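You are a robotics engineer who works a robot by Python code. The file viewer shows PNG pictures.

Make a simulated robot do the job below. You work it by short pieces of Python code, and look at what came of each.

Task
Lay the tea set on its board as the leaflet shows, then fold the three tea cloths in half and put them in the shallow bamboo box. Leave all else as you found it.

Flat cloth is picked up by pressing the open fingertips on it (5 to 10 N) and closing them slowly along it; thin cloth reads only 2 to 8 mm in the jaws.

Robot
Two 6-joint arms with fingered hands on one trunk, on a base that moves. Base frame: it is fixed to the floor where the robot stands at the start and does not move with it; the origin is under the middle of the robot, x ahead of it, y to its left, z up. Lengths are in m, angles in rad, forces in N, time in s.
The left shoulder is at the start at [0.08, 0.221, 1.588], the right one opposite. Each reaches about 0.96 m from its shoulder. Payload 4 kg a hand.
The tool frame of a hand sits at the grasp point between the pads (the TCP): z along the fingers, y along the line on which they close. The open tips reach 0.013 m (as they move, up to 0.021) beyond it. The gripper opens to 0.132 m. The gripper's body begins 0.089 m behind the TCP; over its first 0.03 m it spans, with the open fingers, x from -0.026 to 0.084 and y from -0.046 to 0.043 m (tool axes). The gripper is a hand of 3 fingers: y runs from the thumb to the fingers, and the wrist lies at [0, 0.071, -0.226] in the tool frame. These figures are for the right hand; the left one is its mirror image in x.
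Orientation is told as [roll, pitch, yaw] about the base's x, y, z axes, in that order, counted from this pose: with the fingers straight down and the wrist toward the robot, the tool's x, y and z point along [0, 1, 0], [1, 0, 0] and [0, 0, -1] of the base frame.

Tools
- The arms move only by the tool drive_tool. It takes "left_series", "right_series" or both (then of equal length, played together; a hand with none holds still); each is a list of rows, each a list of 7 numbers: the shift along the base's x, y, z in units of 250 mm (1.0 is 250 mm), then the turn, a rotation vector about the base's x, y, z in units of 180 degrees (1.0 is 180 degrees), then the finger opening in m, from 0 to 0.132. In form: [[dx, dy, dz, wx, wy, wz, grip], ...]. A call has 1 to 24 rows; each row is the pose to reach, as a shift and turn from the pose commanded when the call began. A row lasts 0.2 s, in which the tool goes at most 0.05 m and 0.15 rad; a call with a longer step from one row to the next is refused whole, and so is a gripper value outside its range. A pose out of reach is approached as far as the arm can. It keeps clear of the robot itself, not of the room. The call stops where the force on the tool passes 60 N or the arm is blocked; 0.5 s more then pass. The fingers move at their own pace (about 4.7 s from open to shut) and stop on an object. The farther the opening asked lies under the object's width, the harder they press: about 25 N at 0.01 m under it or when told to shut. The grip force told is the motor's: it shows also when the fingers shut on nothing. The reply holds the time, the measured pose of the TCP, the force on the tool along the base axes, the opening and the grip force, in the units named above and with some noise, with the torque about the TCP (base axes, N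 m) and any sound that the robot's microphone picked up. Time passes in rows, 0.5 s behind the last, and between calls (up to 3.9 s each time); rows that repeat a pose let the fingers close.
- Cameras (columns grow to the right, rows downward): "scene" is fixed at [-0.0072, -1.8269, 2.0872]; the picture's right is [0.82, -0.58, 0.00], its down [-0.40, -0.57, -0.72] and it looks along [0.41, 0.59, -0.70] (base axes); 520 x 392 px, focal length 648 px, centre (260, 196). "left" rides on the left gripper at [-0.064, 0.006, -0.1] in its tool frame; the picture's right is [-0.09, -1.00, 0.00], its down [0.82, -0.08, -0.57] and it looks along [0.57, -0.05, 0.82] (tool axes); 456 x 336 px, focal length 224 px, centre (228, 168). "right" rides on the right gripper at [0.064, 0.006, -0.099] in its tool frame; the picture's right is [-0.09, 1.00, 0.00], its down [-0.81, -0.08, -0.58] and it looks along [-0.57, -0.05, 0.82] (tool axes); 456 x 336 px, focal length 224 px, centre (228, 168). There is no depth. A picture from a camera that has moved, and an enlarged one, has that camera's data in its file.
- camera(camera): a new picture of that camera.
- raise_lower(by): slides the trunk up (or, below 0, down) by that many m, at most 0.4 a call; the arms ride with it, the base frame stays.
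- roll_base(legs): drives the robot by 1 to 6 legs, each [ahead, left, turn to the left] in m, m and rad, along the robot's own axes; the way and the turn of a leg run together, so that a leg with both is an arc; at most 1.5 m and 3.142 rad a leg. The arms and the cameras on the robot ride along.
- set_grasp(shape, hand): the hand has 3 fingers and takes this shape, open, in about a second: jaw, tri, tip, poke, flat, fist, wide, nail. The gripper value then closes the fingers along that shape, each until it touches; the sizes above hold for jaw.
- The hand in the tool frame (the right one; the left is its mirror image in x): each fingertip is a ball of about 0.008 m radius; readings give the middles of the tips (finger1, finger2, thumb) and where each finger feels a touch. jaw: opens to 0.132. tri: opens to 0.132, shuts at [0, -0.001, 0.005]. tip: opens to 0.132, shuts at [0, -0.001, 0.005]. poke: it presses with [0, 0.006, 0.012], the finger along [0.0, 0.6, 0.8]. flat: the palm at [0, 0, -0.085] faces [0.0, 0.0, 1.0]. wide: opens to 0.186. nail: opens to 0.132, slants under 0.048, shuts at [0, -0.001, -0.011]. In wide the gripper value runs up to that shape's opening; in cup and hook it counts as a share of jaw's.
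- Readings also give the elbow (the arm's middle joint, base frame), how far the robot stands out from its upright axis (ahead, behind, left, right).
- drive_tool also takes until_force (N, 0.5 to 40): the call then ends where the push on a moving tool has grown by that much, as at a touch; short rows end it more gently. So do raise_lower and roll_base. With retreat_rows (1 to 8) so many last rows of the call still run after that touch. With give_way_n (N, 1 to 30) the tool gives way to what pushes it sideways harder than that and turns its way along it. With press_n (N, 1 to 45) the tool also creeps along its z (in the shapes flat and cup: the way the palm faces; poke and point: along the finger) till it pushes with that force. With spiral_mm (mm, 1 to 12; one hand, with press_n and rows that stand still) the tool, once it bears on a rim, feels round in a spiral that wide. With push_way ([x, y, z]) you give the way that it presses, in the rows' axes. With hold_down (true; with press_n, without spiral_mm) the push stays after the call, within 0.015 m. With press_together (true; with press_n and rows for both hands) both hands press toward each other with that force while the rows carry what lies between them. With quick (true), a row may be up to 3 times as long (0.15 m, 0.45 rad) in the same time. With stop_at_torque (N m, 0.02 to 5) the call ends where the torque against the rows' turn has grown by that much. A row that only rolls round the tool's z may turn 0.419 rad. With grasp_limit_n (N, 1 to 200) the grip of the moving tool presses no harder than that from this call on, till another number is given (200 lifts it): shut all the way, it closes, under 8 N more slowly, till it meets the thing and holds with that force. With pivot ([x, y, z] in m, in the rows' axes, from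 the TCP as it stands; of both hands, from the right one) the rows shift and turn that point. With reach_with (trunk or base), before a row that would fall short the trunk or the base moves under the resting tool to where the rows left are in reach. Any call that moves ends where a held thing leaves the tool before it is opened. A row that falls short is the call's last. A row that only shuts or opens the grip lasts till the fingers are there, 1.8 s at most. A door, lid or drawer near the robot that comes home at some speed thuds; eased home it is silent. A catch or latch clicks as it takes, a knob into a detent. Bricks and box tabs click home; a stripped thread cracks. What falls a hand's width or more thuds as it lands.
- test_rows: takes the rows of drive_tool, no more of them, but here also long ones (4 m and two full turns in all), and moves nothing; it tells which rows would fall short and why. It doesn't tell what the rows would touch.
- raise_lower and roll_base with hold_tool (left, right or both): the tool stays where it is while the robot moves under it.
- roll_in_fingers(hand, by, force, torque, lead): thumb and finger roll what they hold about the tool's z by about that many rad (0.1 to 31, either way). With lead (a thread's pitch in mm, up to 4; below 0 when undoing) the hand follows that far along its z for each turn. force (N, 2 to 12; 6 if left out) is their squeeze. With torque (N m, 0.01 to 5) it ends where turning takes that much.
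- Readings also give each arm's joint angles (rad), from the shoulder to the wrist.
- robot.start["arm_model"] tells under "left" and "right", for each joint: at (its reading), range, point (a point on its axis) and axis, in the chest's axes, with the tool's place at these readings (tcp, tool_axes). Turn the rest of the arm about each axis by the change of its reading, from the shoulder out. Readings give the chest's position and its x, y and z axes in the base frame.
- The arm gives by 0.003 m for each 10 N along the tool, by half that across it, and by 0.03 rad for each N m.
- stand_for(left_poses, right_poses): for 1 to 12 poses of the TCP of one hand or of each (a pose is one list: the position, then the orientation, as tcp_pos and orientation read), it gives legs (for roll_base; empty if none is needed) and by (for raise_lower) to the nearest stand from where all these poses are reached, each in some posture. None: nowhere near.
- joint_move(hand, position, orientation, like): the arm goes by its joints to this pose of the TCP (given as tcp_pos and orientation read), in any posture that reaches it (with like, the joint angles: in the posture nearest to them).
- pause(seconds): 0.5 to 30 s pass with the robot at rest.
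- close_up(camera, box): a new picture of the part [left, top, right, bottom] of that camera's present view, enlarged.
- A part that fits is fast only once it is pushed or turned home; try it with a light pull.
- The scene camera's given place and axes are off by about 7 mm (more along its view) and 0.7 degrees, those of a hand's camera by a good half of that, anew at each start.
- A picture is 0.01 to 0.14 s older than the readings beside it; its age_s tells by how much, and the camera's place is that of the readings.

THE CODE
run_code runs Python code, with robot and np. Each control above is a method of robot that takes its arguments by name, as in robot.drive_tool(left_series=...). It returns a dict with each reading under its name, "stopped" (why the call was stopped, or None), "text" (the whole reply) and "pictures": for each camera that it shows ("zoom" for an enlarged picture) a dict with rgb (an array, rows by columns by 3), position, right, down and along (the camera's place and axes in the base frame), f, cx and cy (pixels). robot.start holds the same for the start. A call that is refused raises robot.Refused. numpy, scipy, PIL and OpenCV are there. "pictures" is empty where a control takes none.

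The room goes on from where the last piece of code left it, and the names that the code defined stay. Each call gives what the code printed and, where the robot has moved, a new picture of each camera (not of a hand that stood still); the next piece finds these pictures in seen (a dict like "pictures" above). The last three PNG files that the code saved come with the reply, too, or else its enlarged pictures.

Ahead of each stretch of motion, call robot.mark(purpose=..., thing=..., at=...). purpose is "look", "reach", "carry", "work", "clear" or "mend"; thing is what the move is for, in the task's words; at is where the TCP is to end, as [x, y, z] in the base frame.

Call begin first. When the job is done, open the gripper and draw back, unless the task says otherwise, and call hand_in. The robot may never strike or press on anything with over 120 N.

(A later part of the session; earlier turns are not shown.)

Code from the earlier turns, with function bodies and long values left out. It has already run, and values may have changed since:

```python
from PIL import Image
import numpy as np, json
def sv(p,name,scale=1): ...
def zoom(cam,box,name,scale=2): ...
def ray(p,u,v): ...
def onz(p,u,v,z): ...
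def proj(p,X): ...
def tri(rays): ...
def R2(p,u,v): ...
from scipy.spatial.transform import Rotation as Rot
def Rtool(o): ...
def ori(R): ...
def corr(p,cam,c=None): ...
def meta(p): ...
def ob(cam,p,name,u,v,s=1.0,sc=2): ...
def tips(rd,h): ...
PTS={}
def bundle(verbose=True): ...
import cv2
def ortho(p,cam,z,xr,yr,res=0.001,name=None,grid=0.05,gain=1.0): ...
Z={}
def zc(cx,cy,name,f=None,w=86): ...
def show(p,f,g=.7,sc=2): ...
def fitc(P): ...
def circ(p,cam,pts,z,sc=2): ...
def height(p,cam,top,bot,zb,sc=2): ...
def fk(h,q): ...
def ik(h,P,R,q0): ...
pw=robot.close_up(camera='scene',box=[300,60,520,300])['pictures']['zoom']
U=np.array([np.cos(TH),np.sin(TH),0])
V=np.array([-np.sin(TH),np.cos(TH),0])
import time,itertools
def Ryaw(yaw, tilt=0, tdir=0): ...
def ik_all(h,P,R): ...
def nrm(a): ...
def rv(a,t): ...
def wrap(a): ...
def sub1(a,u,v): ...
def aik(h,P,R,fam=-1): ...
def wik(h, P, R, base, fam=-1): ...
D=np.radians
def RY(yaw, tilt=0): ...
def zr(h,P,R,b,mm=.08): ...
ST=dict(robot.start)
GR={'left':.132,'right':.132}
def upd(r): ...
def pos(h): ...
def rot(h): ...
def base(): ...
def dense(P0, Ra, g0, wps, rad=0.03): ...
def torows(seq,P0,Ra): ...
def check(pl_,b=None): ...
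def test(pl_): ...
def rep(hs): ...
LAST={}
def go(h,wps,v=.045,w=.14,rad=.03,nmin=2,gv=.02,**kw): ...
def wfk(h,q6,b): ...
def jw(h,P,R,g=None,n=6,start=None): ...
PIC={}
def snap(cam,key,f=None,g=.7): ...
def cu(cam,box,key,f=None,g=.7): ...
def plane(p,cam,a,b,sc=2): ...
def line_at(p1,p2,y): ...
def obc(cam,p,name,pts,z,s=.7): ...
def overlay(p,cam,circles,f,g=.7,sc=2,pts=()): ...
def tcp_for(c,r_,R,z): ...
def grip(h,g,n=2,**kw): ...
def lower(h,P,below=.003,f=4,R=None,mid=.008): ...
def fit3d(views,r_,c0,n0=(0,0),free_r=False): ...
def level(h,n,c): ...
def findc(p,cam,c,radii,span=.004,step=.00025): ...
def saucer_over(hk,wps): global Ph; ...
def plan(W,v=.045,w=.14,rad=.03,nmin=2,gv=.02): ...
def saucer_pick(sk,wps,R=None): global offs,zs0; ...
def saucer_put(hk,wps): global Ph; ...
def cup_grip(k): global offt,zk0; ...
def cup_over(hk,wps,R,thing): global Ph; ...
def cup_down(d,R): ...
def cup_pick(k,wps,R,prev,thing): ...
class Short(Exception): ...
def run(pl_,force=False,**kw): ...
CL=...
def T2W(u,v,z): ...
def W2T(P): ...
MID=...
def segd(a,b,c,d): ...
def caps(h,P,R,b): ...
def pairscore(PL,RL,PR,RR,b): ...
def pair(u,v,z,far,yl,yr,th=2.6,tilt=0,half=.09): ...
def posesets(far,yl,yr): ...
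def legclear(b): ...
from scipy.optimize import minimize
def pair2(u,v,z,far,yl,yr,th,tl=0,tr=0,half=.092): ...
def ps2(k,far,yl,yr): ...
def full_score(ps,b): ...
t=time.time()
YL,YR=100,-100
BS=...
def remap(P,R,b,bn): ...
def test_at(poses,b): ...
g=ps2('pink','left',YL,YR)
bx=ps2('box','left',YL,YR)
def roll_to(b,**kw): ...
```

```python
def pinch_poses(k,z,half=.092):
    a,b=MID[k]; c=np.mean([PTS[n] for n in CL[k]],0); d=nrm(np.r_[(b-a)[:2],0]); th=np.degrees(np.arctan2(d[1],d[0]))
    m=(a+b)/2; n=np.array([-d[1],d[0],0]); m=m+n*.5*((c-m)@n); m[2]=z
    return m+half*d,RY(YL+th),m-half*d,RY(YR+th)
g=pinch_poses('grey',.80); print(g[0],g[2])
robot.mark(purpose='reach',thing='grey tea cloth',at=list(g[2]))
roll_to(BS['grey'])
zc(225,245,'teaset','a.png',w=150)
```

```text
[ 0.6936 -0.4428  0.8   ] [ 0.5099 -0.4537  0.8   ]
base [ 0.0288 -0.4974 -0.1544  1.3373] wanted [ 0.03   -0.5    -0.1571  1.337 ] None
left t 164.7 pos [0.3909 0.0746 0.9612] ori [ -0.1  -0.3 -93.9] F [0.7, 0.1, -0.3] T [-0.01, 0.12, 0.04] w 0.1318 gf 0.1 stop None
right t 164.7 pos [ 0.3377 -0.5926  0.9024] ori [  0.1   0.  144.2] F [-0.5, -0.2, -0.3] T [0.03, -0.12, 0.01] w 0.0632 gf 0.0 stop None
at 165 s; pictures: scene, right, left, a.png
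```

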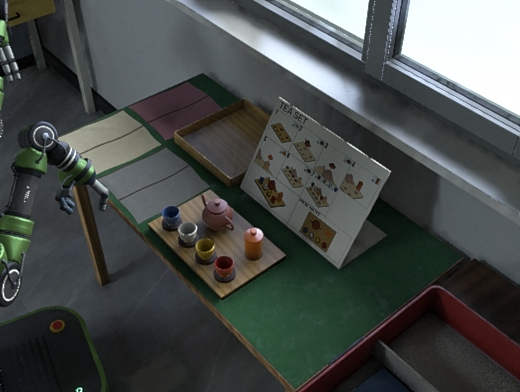

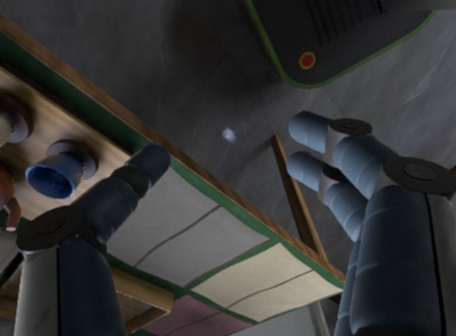

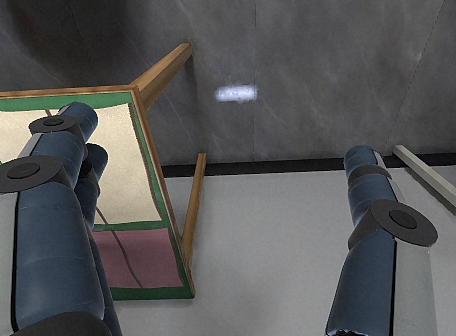

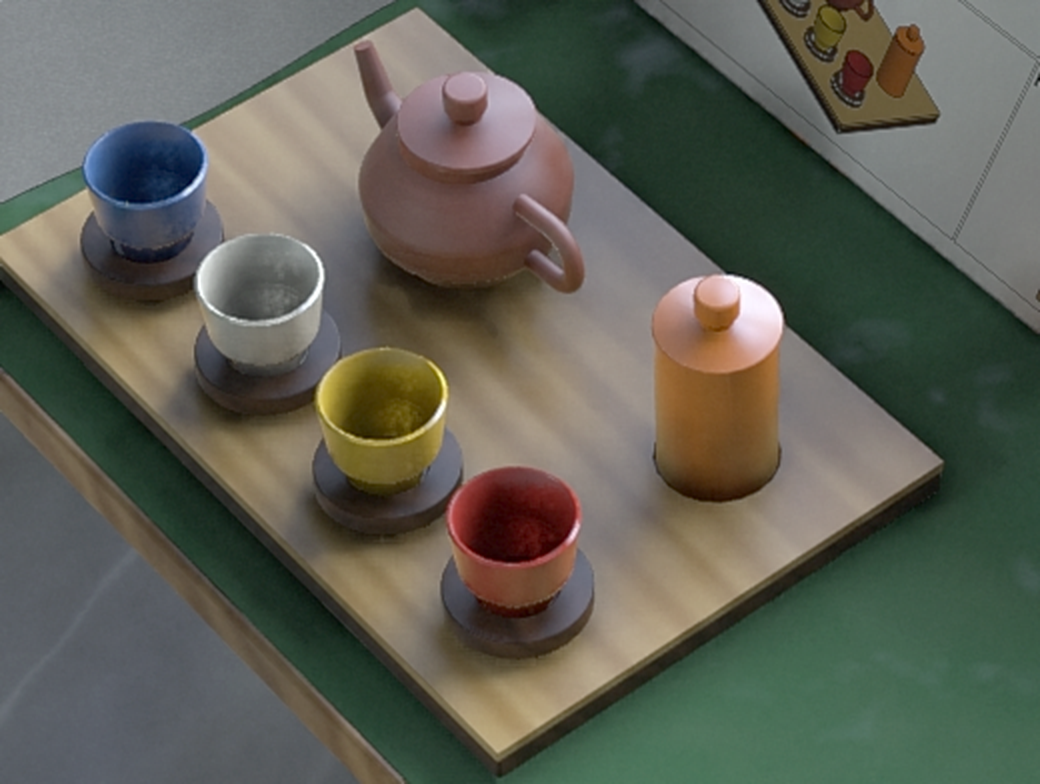

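```python
OP=.052
g=pinch_poses('grey',.86); g2=pinch_poses('grey',.775)
W={'left':jw('left',g[0],g[1],OP,8)+[(g2[0],g2[1],OP)],'right':jw('right',g[2],g[3],OP,8)+[(g2[2],g2[3],OP)]}
pl_=plan(W,v=[.048]*8+[.03],w=.148,rad=.04); check(pl_)
for h in pl_: print(h,np.array([np.r_[s[0],np.degrees(np.arccos(-s[1][2,2]))] for s in pl_[h]])[::3].round(3))
idx=np.linspace(0,len(pl_['left'])-1,24).round().astype(int)
print(robot.test_rows(**{h+'_series':torows([s[i] for i in idx],pos(h),rot(h)) for h,s in pl_.items()})['text'])
```

```text
left rows 35 min margin 0.26 at 1 q [ 0.98  0.22  2.1  -0.34 -1.75 -2.45] max dq 0.17 elbow z 0.98
right rows 35 min margin 0.11 at 0 q [-0.85 -0.17  2.36 -0.69 -1.89 -2.08] max dq 0.15 elbow z 0.96
code78:6: RuntimeWarning: invalid value encountered in arccos
  for h in pl_: print(h,np.array([np.r_[s[0],np.degrees(np.arccos(-s[1][2,2]))] for s in pl_[h]])[::3].round(3))
left [[ 0.41   0.068  0.96   3.674]
 [ 0.516  0.031  0.957 23.663]
 [ 0.603 -0.009  0.966 40.862]
 [ 0.674 -0.048  0.977 54.431]
 [ 0.729 -0.085  0.983 63.306]
 [ 0.766 -0.123  0.979 66.555]
 [ 0.787 -0.165  0.962 63.042]
 [ 0.791 -0.215  0.936 53.305]
 [ 0.777 -0.276  0.906 39.671]
 [ 0.749 -0.346  0.879 23.189]
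 [ 0.705 -0.423  0.862  4.337]
 [ 0.694 -0.443  0.784    nan]]
right [[ 0.345 -0.582  0.901  3.26 ]
 [ 0.384 -0.526  0.898 21.516]
 [ 0.426 -0.484  0.904 37.087]
 [ 0.468 -0.46   0.914 49.341]
 [ 0.507 -0.452  0.922 57.318]
 [ 0.538 -0.456  0.922 60.225]
 [ 0.558 -0.467  0.913 57.313]
 [ 0.564 -0.477  0.897 48.927]
 [ 0.557 -0.48   0.88  36.679]
 [ 0.54  -0.474  0.866 21.568]
 [ 0.518 -0.459  0.857  4.045]
 [ 0.51  -0.454  0.784  0.   ]]
every row is in reach
left fingertips at the last pose, as now bent (base frame): [[0.688, -0.369, 0.77], [0.665, -0.374, 0.771], [0.711, -0.517, 0.772]]
right fingertips at the last pose, as now bent (base frame): [[0.517, -0.495, 0.769], [0.493, -0.493, 0.77], [0.514, -0.414, 0.771]]
at 165 s; pictures: scene
```

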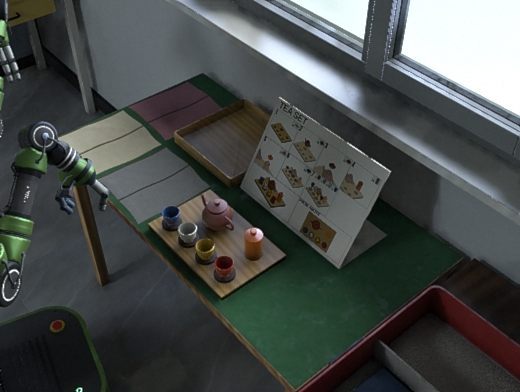

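```python
robot.mark(purpose='reach',thing='grey tea cloth',at=list(g2[2]))
run(pl_)
snap('left','gl0'); snap('right','gr0')
a,b=MID['grey']
for h,k,f in [('left','gl0','a.png'),('right','gr0','b.png')]:
    tp=tips(ST,h); tp[:,2]=.742; overlay(PIC[k],h,[],f,pts=list(tp)+[np.r_[pos(h)[:2],.742],a,b])
zc(160,185,'g0','c.png',w=150)
```

```text
left t 172.8 pos [ 0.6932 -0.4441  0.7756] ori [  0.1   0.1 103.4] F [0.8, 0.1, 1.2] T [0.0, 0.14, 0.03] w 0.0527 gf 0.0 stop None
right t 172.8 pos [ 0.5098 -0.4548  0.7745] ori [ -0.1   0.  -96.4] F [0.0, 0.2, 0.1] T [-0.02, -0.02, 0.01] w 0.0515 gf 0.0 stop None
at 173 s; pictures: scene, right, left, a.png, b.png, c.png
```

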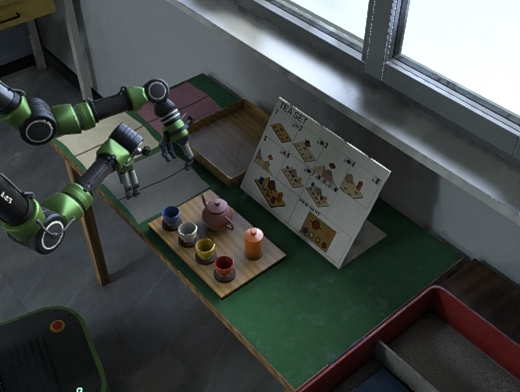

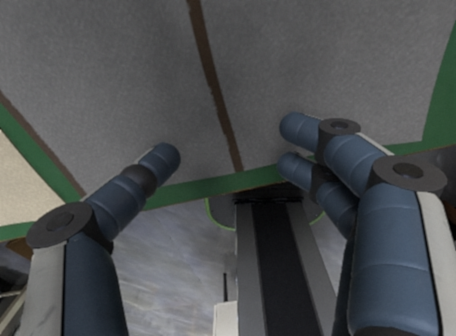

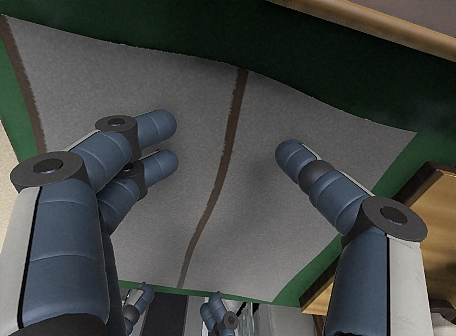

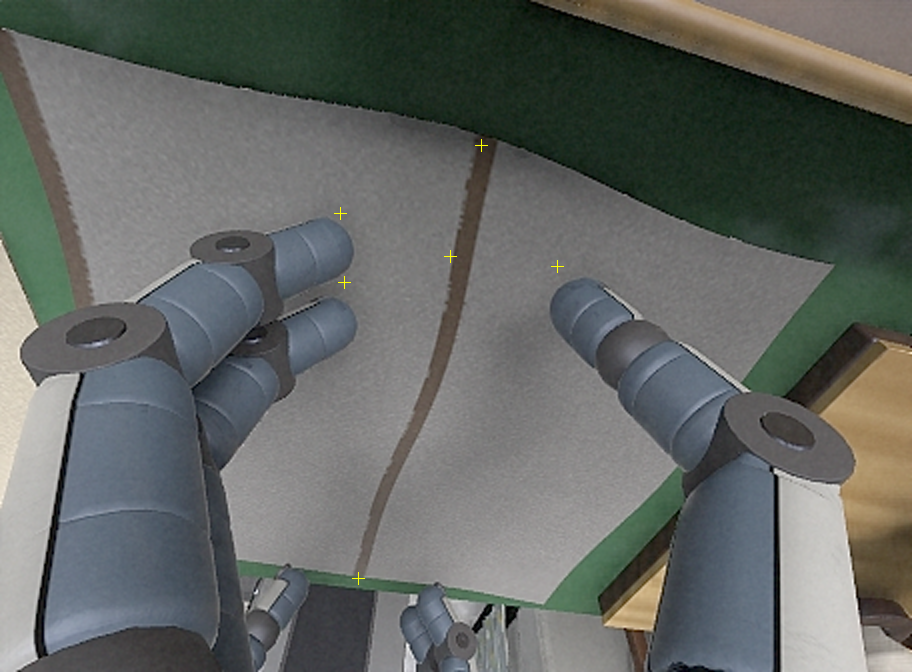

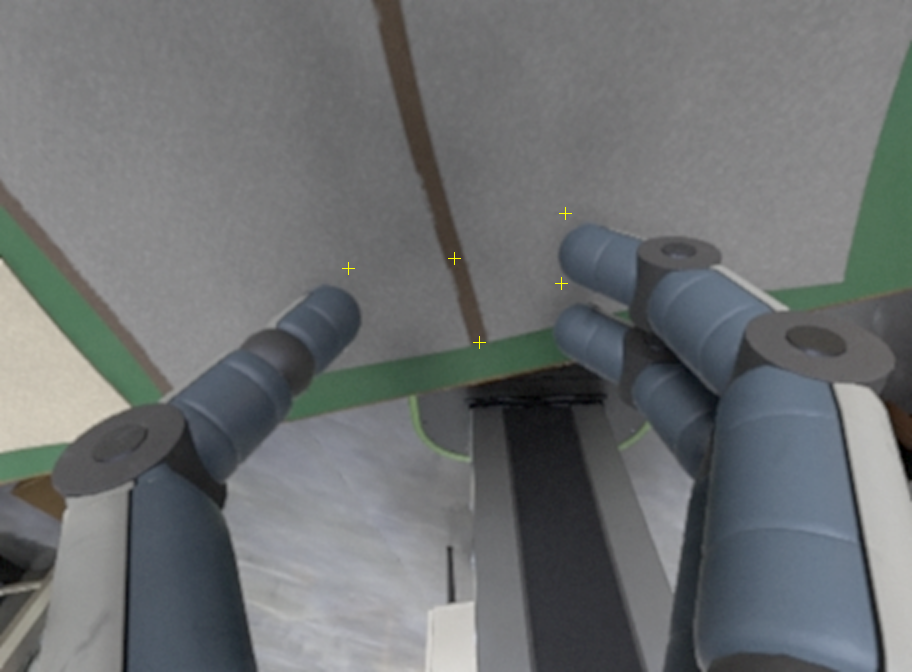

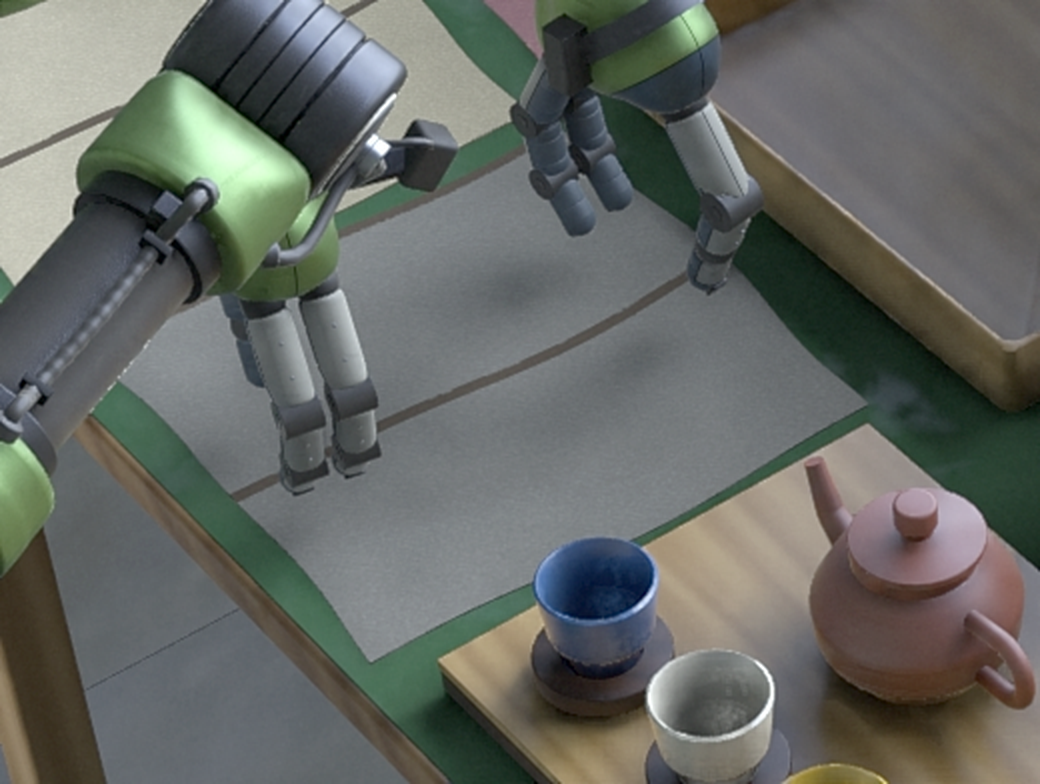

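```python
def pinch(PL,PR,thing):
    robot.mark(purpose='work',thing=thing,at=list(PR))
    run(plan({'left':[(PL,None,OP)],'right':[(PR,None,OP)]},v=.012))
    rows=[[0,0,0,0,0,0,OP]]*5+[[0,0,0,0,0,0,float(x)] for x in np.linspace(OP,0,14)[1:]]+[[0,0,0,0,0,0,0]]*2
    r=upd(robot.drive_tool(left_series=rows,right_series=rows,press_n=7,grasp_limit_n=25)); LAST['r']=r; GR['left']=GR['right']=0.
    rep(['left','right']); print([l for l in r['text'].split('\n') if 'touch' in l or 'fingertips' in l or 'press' in l or 'push' in l]); return r
r=pinch(np.r_[pos('left')[0],-.447,.7575],np.r_[pos('right')[0],-.4545,.7575],'grey tea cloth')
zc(160,185,'g1','c.png',w=150)
```

```text
left t 174.0 pos [ 0.6935 -0.4469  0.7577] ori [  0.1   0.1 103.4] F [0.9, 0.5, 0.4] T [-0.09, 0.16, 0.0] w 0.0527 gf 0.0 stop None
right t 174.0 pos [ 0.5101 -0.4549  0.7574] ori [ -0.1   0.  -96.4] F [-0.6, 0.0, 0.2] T [-0.03, -0.1, -0.01] w 0.0515 gf 0.1 stop None
left t 176.1 pos [ 0.6938 -0.447   0.754 ] ori [  0.1  -0.4 103.5] F [1.2, -0.1, 0.7] T [-0.02, 0.2, -0.01] w 0.0338 gf 8.4 stop stopped in row 6 (right hand): the held thing left the tool; the commanded pose is now the measured one
right t 176.1 pos [ 0.5106 -0.4556  0.7549] ori [ -0.2  -0.6 -96.4] F [-1.7, -1.1, 2.8] T [-0.07, -0.01, -0.02] w 0.0474 gf 0.1 stop stopped in row 6 (right hand): the held thing left the tool; the commanded pose is now the measured one
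['left_fingertips: [[-0.012, 0.021, 0.0039], [0.0124, 0.023, 0.0039], [-0.0006, -0.0199, 0.0021]]', 'right_fingertips: [[0.0117, 0.0322, 0.0053], [-0.0125, 0.0332, 0.0054], [0.0005, -0.0331, 0.0043]]']
at 177 s; pictures: scene, right, left, c.png
```

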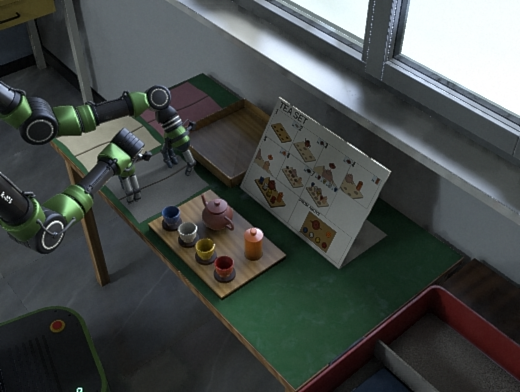

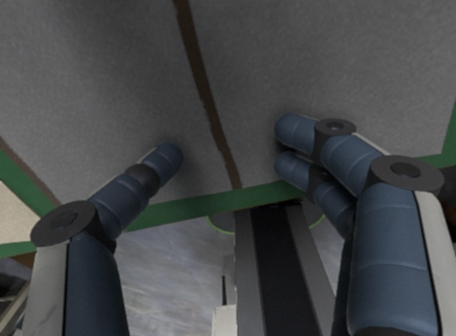

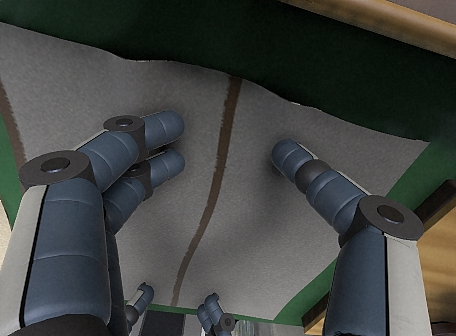

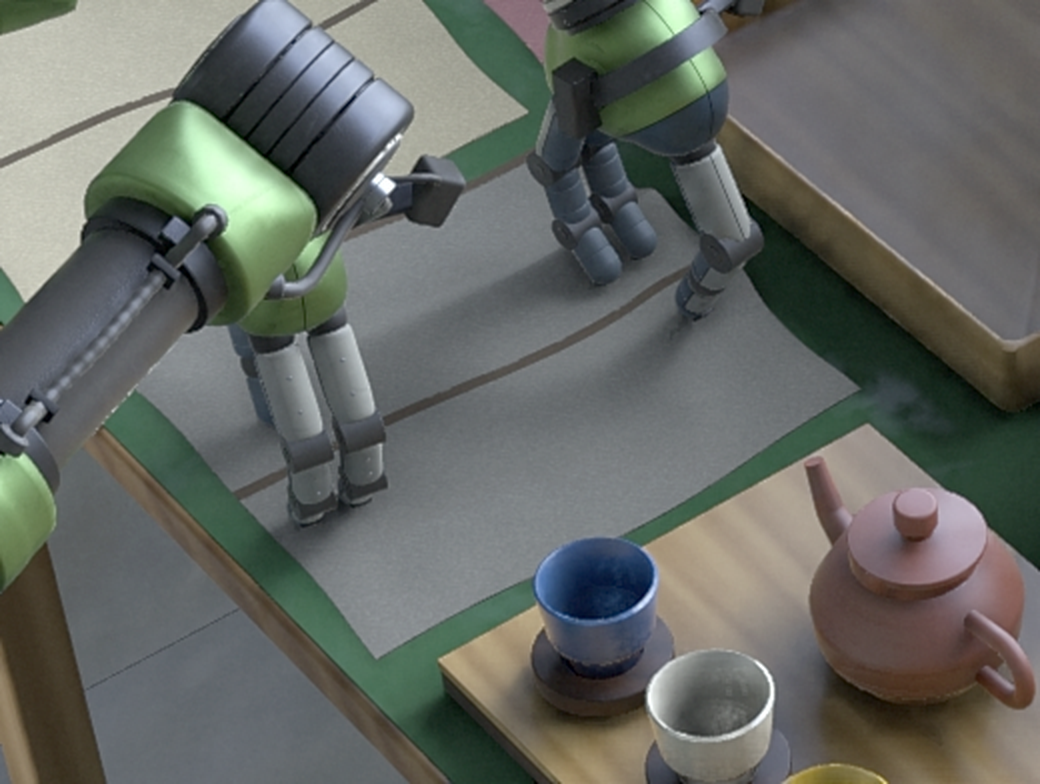

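```python
print(r['text'])
cu('left',[100,30,360,230],'gl1','a.png'); cu('right',[100,30,360,230],'gr1','b.png'); zc(180,160,'g1b','c.png',w=86)
```

```text
t: 176.1
left_tcp_pos: [0.6938, -0.447, 0.754]
left_orientation: [0.002, -0.007, 1.806]
left_force: [1.2, -0.1, 0.7]
left_mean force: [-0.26, 1.47, 5.52]
left_torque: [-0.02, 0.2, -0.01]
left_gripper_width: 0.0338
left_finger_force: 8.4
left_shape: jaw
left_fingertips: [[-0.012, 0.021, 0.0039], [0.0124, 0.023, 0.0039], [-0.0006, -0.0199, 0.0021]]
left_joint angles: [-0.005, 0.443, 0.0, 1.141, 0.651, -1.333, 1.89]
left_elbow: [0.337, -0.325, 1.015]
right_tcp_pos: [0.5106, -0.4556, 0.7549]
right_orientation: [-0.003, -0.01, -1.683]
right_force: [-1.7, -1.1, 2.8]
right_mean force: [0.02, -1.59, 5.28]
right_torque: [-0.07, -0.01, -0.02]
right_gripper_width: 0.0474
right_finger_force: 0.1
right_shape: jaw
right_fingertips: [[0.0117, 0.0322, 0.0053], [-0.0125, 0.0332, 0.0054], [0.0005, -0.0331, 0.0043]]
right_joint angles: [-0.607, 0.246, 0.0, 1.435, 0.59, -1.316, 2.089]
right_elbow: [0.192, -0.674, 0.983]
left joints allow a turn about the tool's z of: [1.396, -0.873]
right joints allow a turn about the tool's z of: [0.698, -1.222]
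trunk travel left (down, up): [-0.59, 0.25]
robot x, y, heading: [0.0298, -0.4979, -0.156]
stands out: [0.73, 0.29, 0.29, 0.32]
chest position: [0.035, -0.4996, 1.3372]
chest axes: [[0.9881, -0.1541, -0.0027], [0.1541, 0.9881, -0.0004], [0.0027, 0.0, 1.0]]
stopped in row 6 (right hand): the held thing left the tool; the commanded pose is now the measured one
at 177 s; pictures: a.png, b.png, c.png
```

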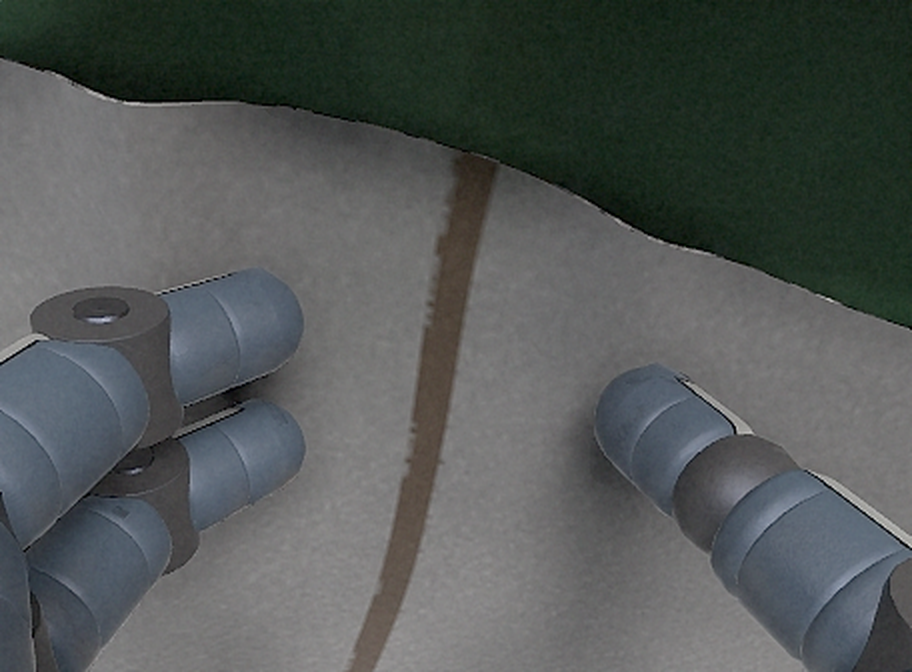

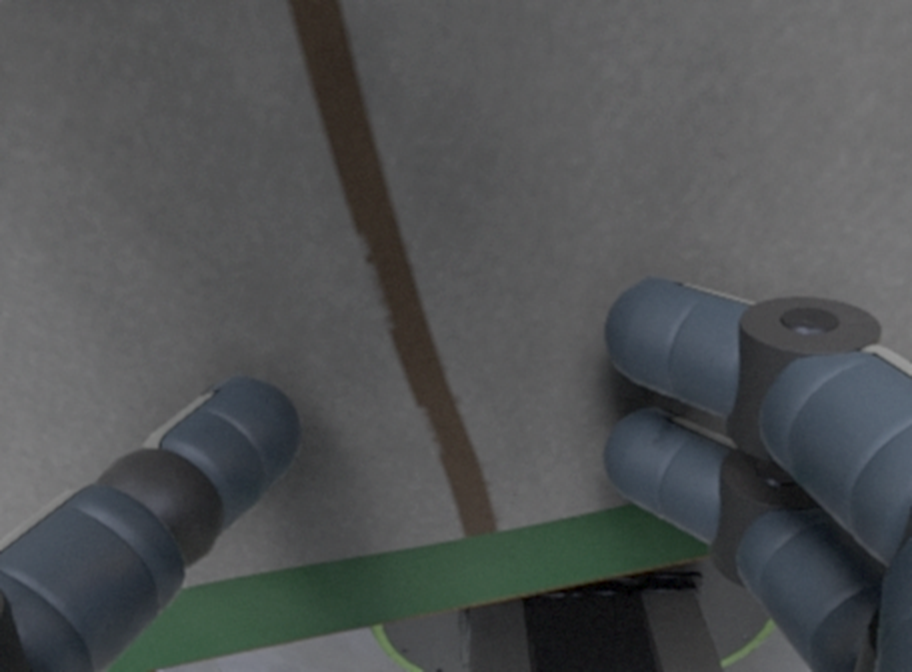

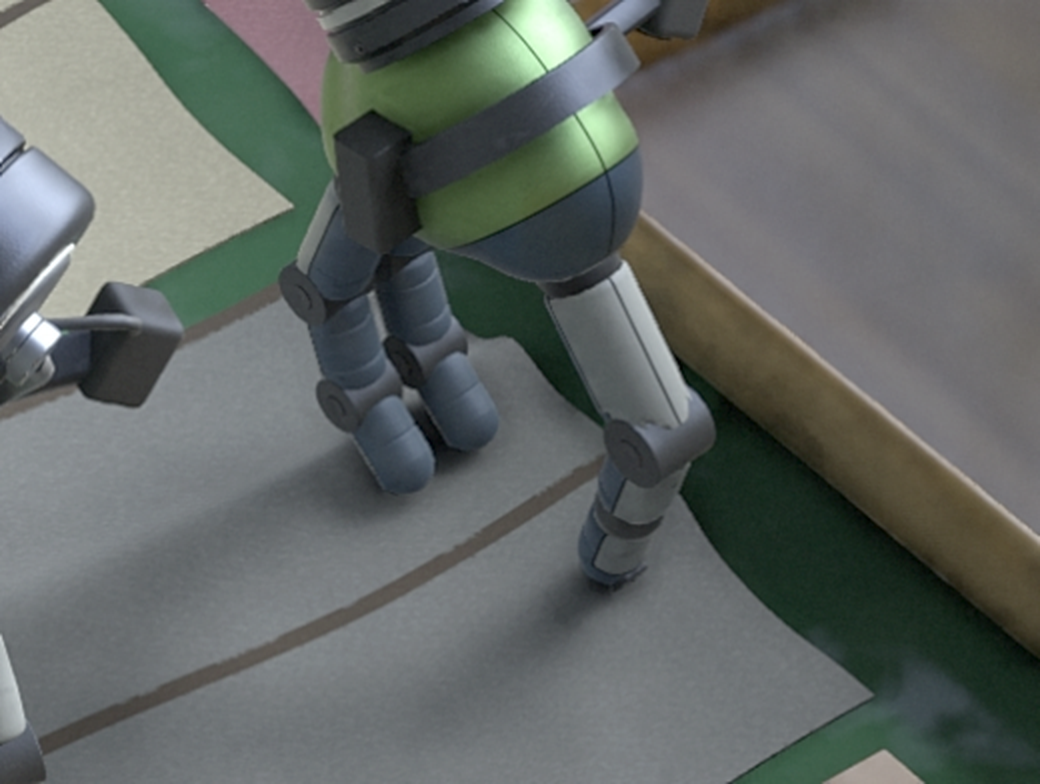

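```python
def shut(o=.047,n0=3,n1=3,**kw):
    rows=[[0,0,0,0,0,0,o]]*n0+[[0,0,0,0,0,0,0]]*n1
    r=upd(robot.drive_tool(left_series=rows,right_series=rows,press_n=7,**kw)); LAST['r']=r; GR['left']=GR['right']=0.
    rep(['left','right']); print([l for l in r['text'].split('\n') if 'touch' in l or 'fingertips' in l or 'press' in l or 'push' in l or 'mean' in l]); return r
r=shut(.048)
cu('left',[100,30,360,230],'gl2','a.png'); cu('right',[100,30,360,230],'gr2','b.png'); zc(160,185,'g2','c.png',w=150)
```

```text
left t 181.2 pos [ 0.6933 -0.4455  0.753 ] ori [  0.1  -0.5 103.4] F [-1.0, 2.3, 7.1] T [0.1, 0.24, 0.0] w 0.0071 gf 24.9 stop None
right t 181.2 pos [ 0.5107 -0.4558  0.7531] ori [  0.1  -0.5 -96.4] F [0.3, -1.3, 6.4] T [-0.19, -0.04, 0.0] w 0.0065 gf 24.9 stop None
['left_mean force: [-0.25, -0.2, 6.33]', 'left_fingertips: [[-0.0114, 0.0166, 0.0017], [0.0122, 0.0126, 0.0041], [0.0002, 0.0033, 0.0003]]', 'right_mean force: [-0.37, -0.89, 6.26]', 'right_fingertips: [[0.012, 0.0137, 0.0037], [-0.0117, 0.0177, 0.0023], [0.0008, 0.0035, -0.0003]]']
at 181 s; pictures: scene, right, left, a.png, b.png, c.png
```

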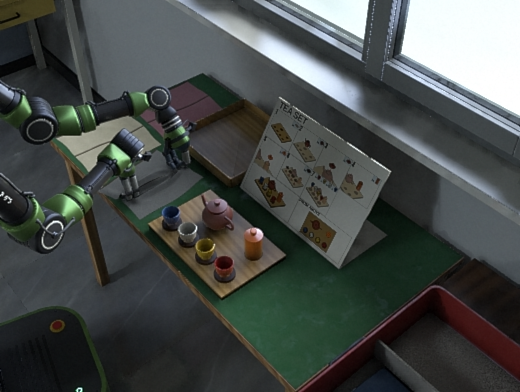

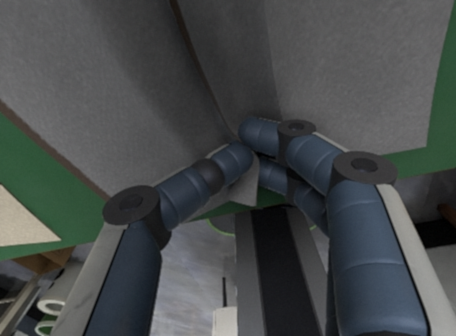

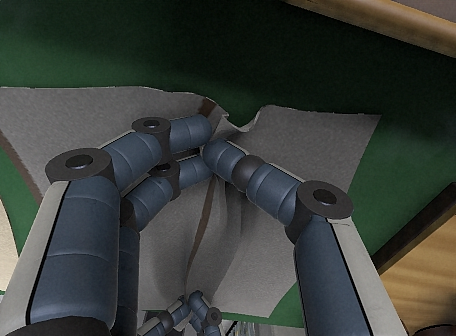

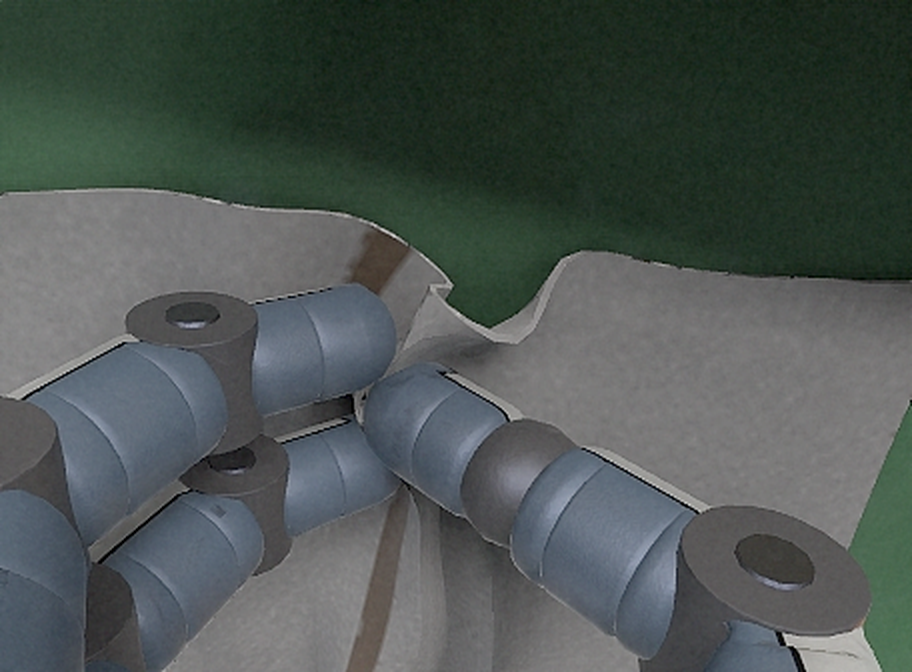

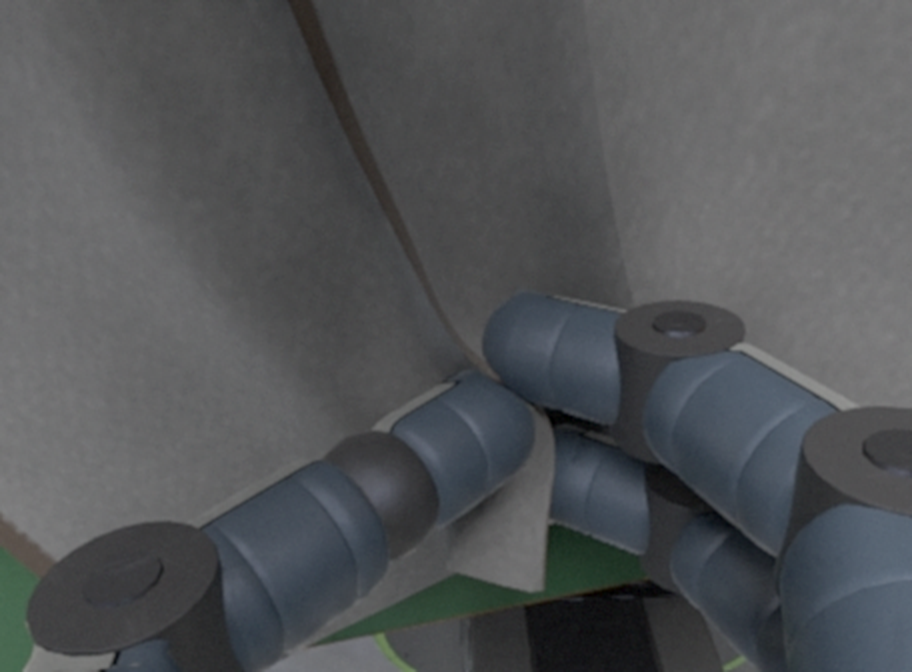

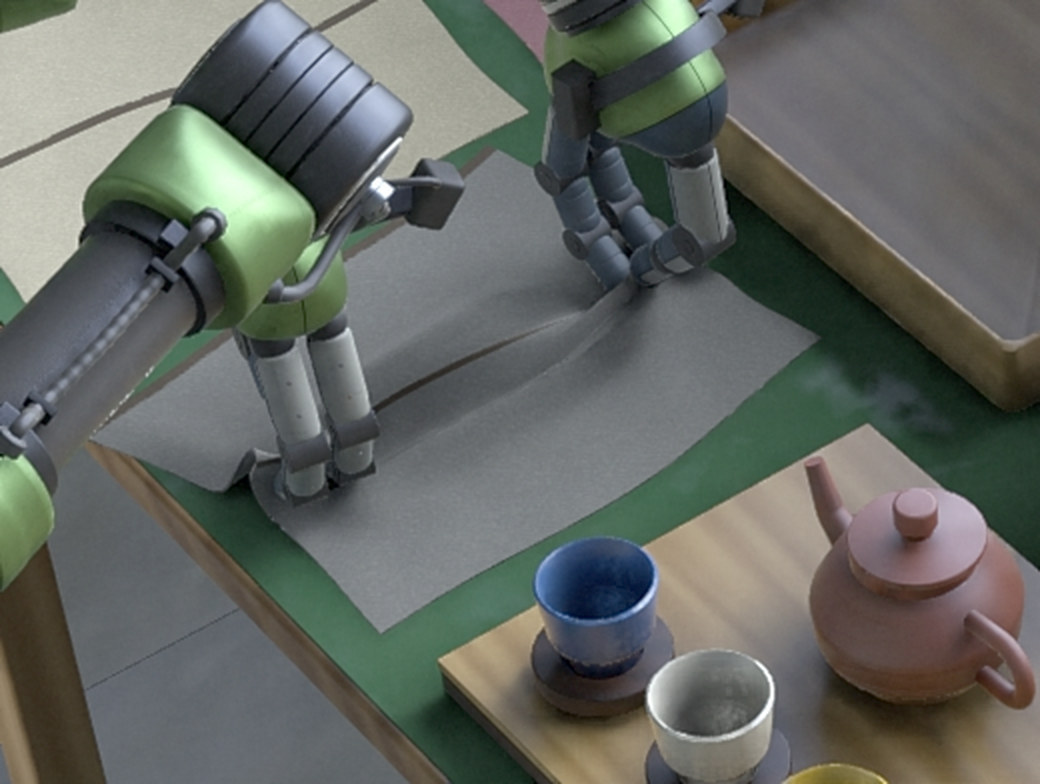

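```python
def pinchpt(h):
    f=np.array(ST[h+'_fingertips']); return (f[:2].mean(0)+f[2])/2
def hold_pose(u,v,z,sep,tl,tr,th=4.35):
    # pinch points at (u +- sep/2, v, z) in the table's frame
    p=pair2(u,v,z,'left',YL,YR,th,tl,tr,sep/2)
    return p[0]-p[1]@PP['left'],p[1],p[2]-p[3]@PP['right'],p[3]
def go2(ps,gl=None,v=.04,w=.12,rad=.04,gv=.02,**kw):
    gl=gl or [None]*len(ps)
    p=plan({'left':[(x[0],x[1],g) for x,g in zip(ps,gl)],'right':[(x[2],x[3],g) for x,g in zip(ps,gl)]},v,w,rad,2,gv); check(p); return run(p,**kw)
def held():
    global PP,SEP,C0
    PP={h:pinchpt(h) for h in['left','right']}; A=pos('left')+rot('left')@PP['left']; B=pos('right')+rot('right')@PP['right']
    SEP=np.linalg.norm(A-B); C0=W2T((A+B)/2); print('sep',SEP,C0,W2T(A),W2T(B))
held()
p1=(pos('left')+[0,0,.03],rot('left'),pos('right')+[0,0,.03],rot('right'))
p2=hold_pose(C0[0],C0[1],.905,SEP,8,0)
robot.mark(purpose='work',thing='grey tea cloth',at=list(p2[2]))
go2([p1,p2],v=[.015,.025])
zc(165,150,'g3','c.png',w=170); snap('left','gl3'); snap('right','gr3')
```

```text
sep 0.18305781573374508 [ 0.5646 -0.4954  0.7517] [ 0.6558 -0.488   0.7515] [ 0.4733 -0.5028  0.7518]
left rows 9 min margin 0.40 at 8 q [ 0.04  0.48  1.5   0.77 -1.6   2.13] max dq 0.06 elbow z 1.02
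right rows 9 min margin 0.35 at 8 q [-0.61  0.34  1.75  0.58 -1.65  2.3 ] max dq 0.05 elbow z 0.98
left t 183.6 pos [ 0.6934 -0.4526  0.9044] ori [  1.3   8.  104.4] F [-2.3, 0.4, -0.2] T [-0.1, 0.06, -0.01] w 0.005 gf 24.6 stop None
right t 183.6 pos [ 0.5094 -0.4481  0.9034] ori [ -0.3   0.  -95.9] F [2.3, 0.0, -0.3] T [0.01, -0.08, 0.01] w 0.0047 gf 24.7 stop None
at 185 s; pictures: scene, right, left, c.png
```

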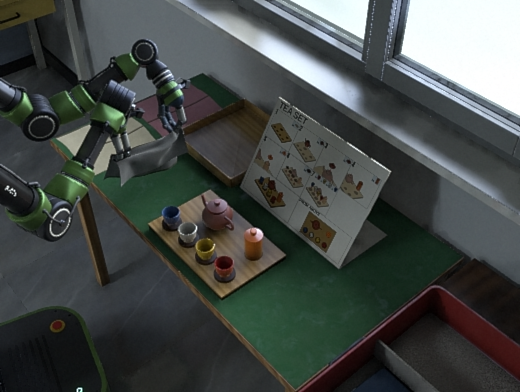

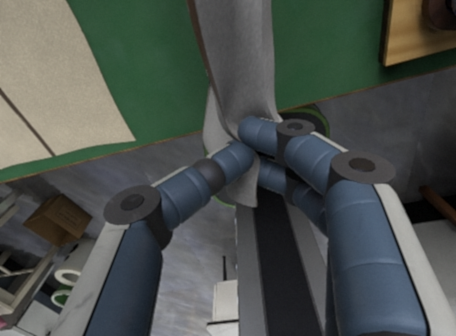

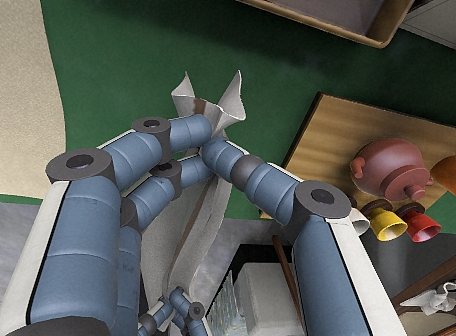

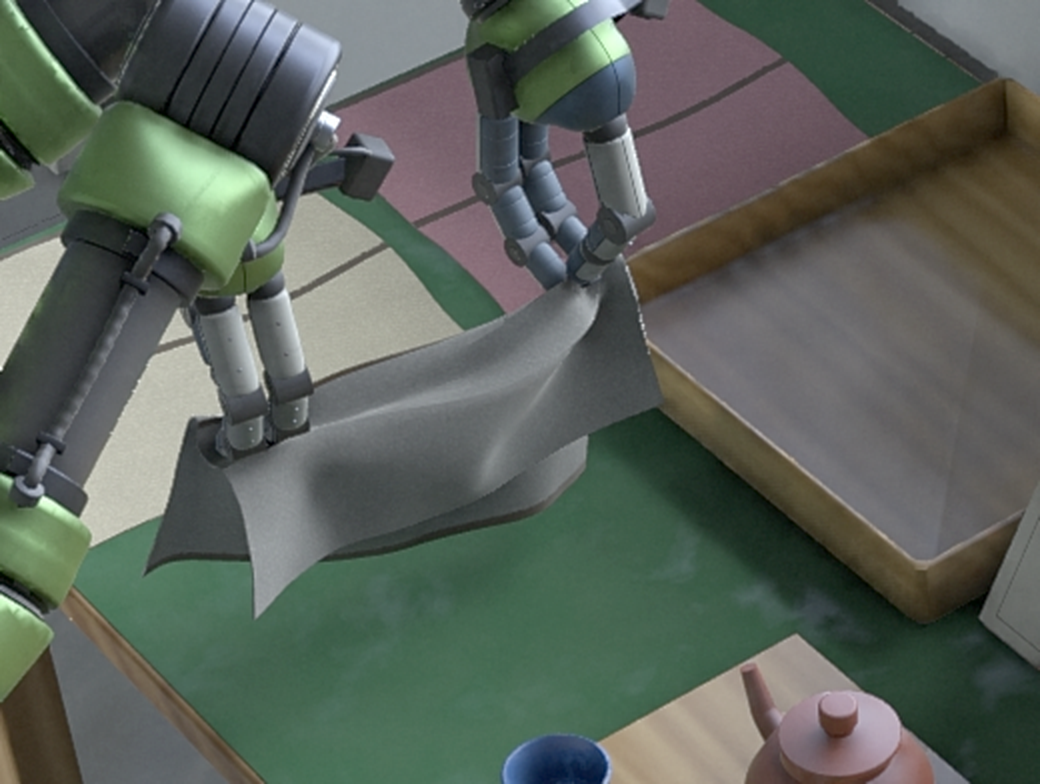

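```python
cu('left',[150,50,300,160],'gl3a','a.png')
qs=corr(Z['g3'],'scene'); ql=corr(PIC['gl3'],'left')
X,e=tri([R2(qs,660,402),ray(ql,239.5,69)]); print('far right corner',W2T(X),e)
def onv(q,u,v,vv):
    o,d=R2(q,u,v); return W2T(o+d*(vv-o@V)/(d@V))
def onu(q,u,v,uu):
    o,d=R2(q,u,v); return W2T(o+d*(uu-o@U)/(d@U))
for n,uv in [('near R',(257,617)),('near L',(147,572))]: print(n,onu(qs,*uv,.44),onu(qs,*uv,.45))
print('mid L',onv(qs,450,532,-.485),'mid R',onv(qs,450,505,-.51),onv(qs,450,505,-.52))
```

```text
far right corner [ 0.6816 -0.5185  0.818 ] [0.002877591427417155, 0.0028775914274173473]
near R [ 0.44   -0.5293  0.8238] [ 0.45   -0.507   0.8021]
near L [ 0.44   -0.4126  0.7716] [ 0.45   -0.3884  0.7491]
mid L [ 0.5698 -0.485   0.7726] mid R [ 0.5586 -0.51    0.8134] [ 0.5533 -0.52    0.8231]
at 185 s; pictures: a.png
```

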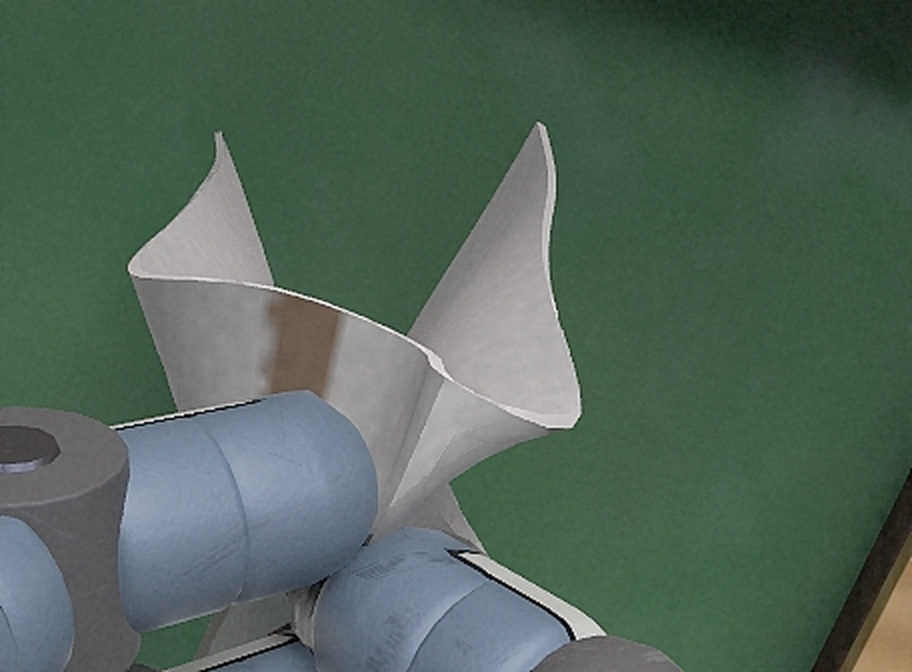

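```python
q2=corr(Z['g2'],'scene')
for n,uv in [('NR',(382,632)),('midR',(640,485)),('FR',(820,340)),('NL',(90,441)),('midL',(345,251)),('FL',(492,150))]: print(n,W2T(onz(q2,uv[0]/2,uv[1]/2,.742)))
for n in CL['grey']: print(n,W2T(PTS[n]))
X,e=tri([R2(corr(PIC['gl3a'],'left'),540,122),R2(qs,660,402)]); print(W2T(X),e)
o,d=R2(corr(PIC['gl3a'],'left'),218,131)
for z in [.78,.79,.80,.81]: print(W2T(o+d*(z-o[2])/d[2]))
zc(150,160,'g3b','a.png',w=100); cu('right',[150,0,330,230],'gr3a','b.png')
```

```text
NR [ 0.4437 -0.5993  0.742 ]
midR [ 0.5766 -0.5959  0.742 ]
FR [ 0.6916 -0.5709  0.742 ]
NL [ 0.41   -0.4188  0.742 ]
midL [ 0.5628 -0.3827  0.742 ]
FL [ 0.6541 -0.3655  0.742 ]
greyNL [ 0.4351 -0.3633  0.742 ]
greyFL [ 0.6875 -0.3721  0.7421]
greyFR [ 0.6821 -0.6189  0.742 ]
greycorner [ 0.4318 -0.6119  0.7422]
[ 0.6812 -0.5183  0.818 ] [0.0024801723853305367, 0.0024801723853305744]
[ 0.6634 -0.4813  0.78  ]
[ 0.666 -0.481  0.79 ]
[ 0.6685 -0.4807  0.8   ]
[ 0.671  -0.4804  0.81  ]
at 185 s; pictures: a.png, b.png
```

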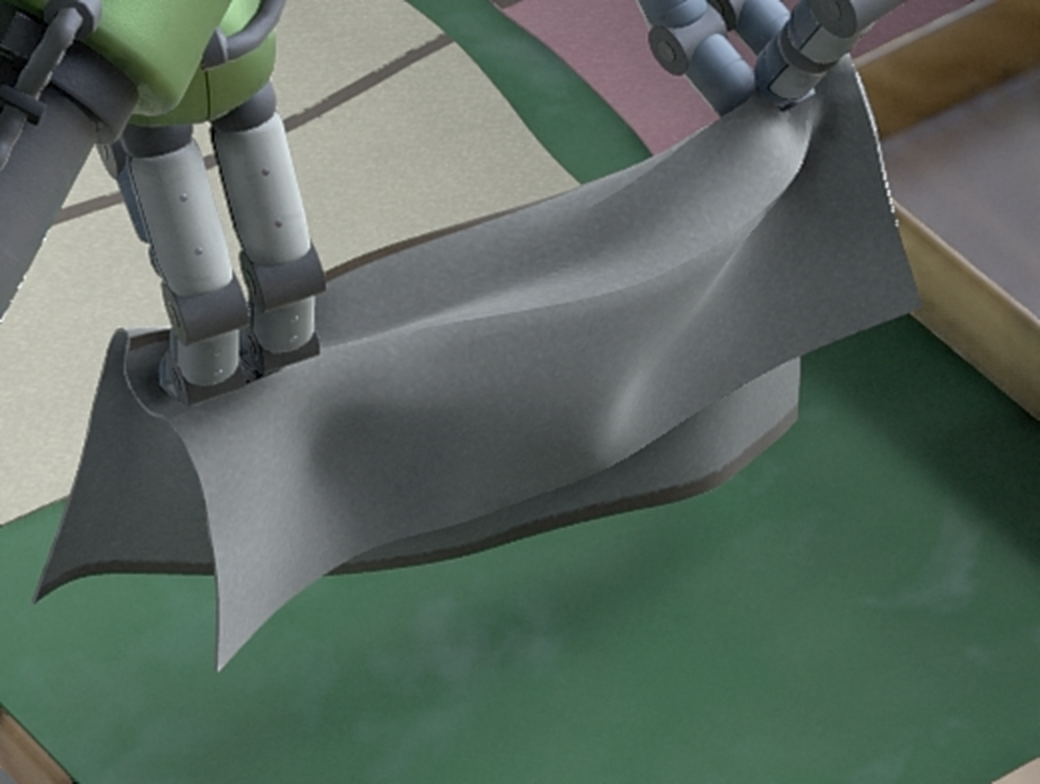

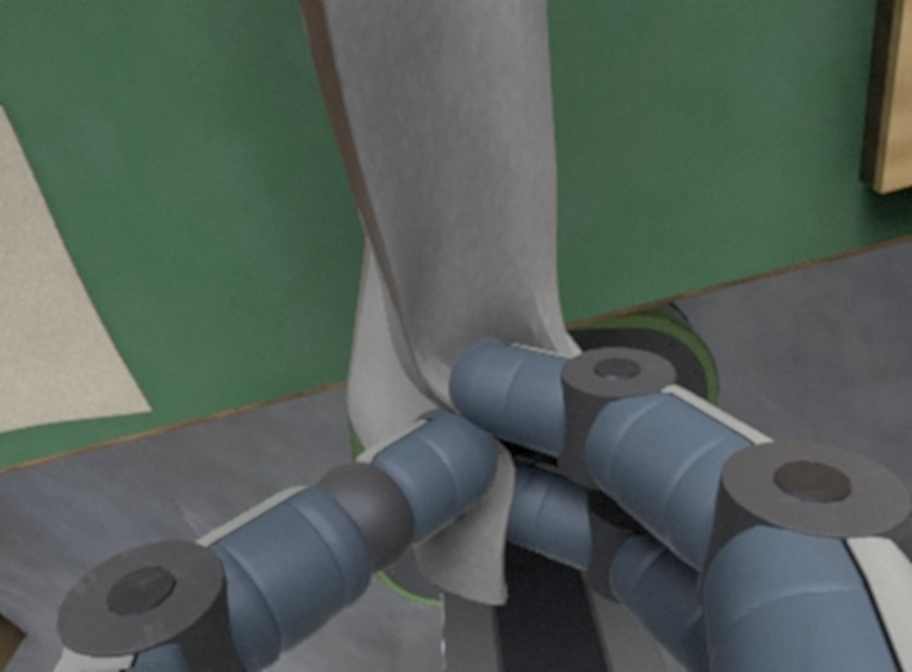

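```python
def lineov(p,cam,lines,f,g=.6):
    im=np.clip(255*(np.asarray(p['rgb'])/255.)**g,0,255).astype('uint8'); im=cv2.resize(im,None,fx=2,fy=2,interpolation=cv2.INTER_CUBIC); q=corr(p,cam)
    for (u,z),col in lines:
        X=np.array([T2W(u,v,z) for v in np.arange(-1.6,.6,.02)]); ok=(X-q['position'])@q['along']>.05
        for a_,b_ in proj(q,X[ok])*2: cv2.circle(im,(int(a_),int(b_)),1,col,-1)
    Image.fromarray(im).save(f)
L=[((1.057,.977),(255,0,0)),((1.057,.950),(0,255,0))]
lineov(PIC['l2'],'left',L,'a.png'); lineov(PIC['r2'],'right',L,'b.png'); lineov(pw,'scene',L,'c.png')
```

```text
at 185 s; pictures: a.png, b.png, c.png
```

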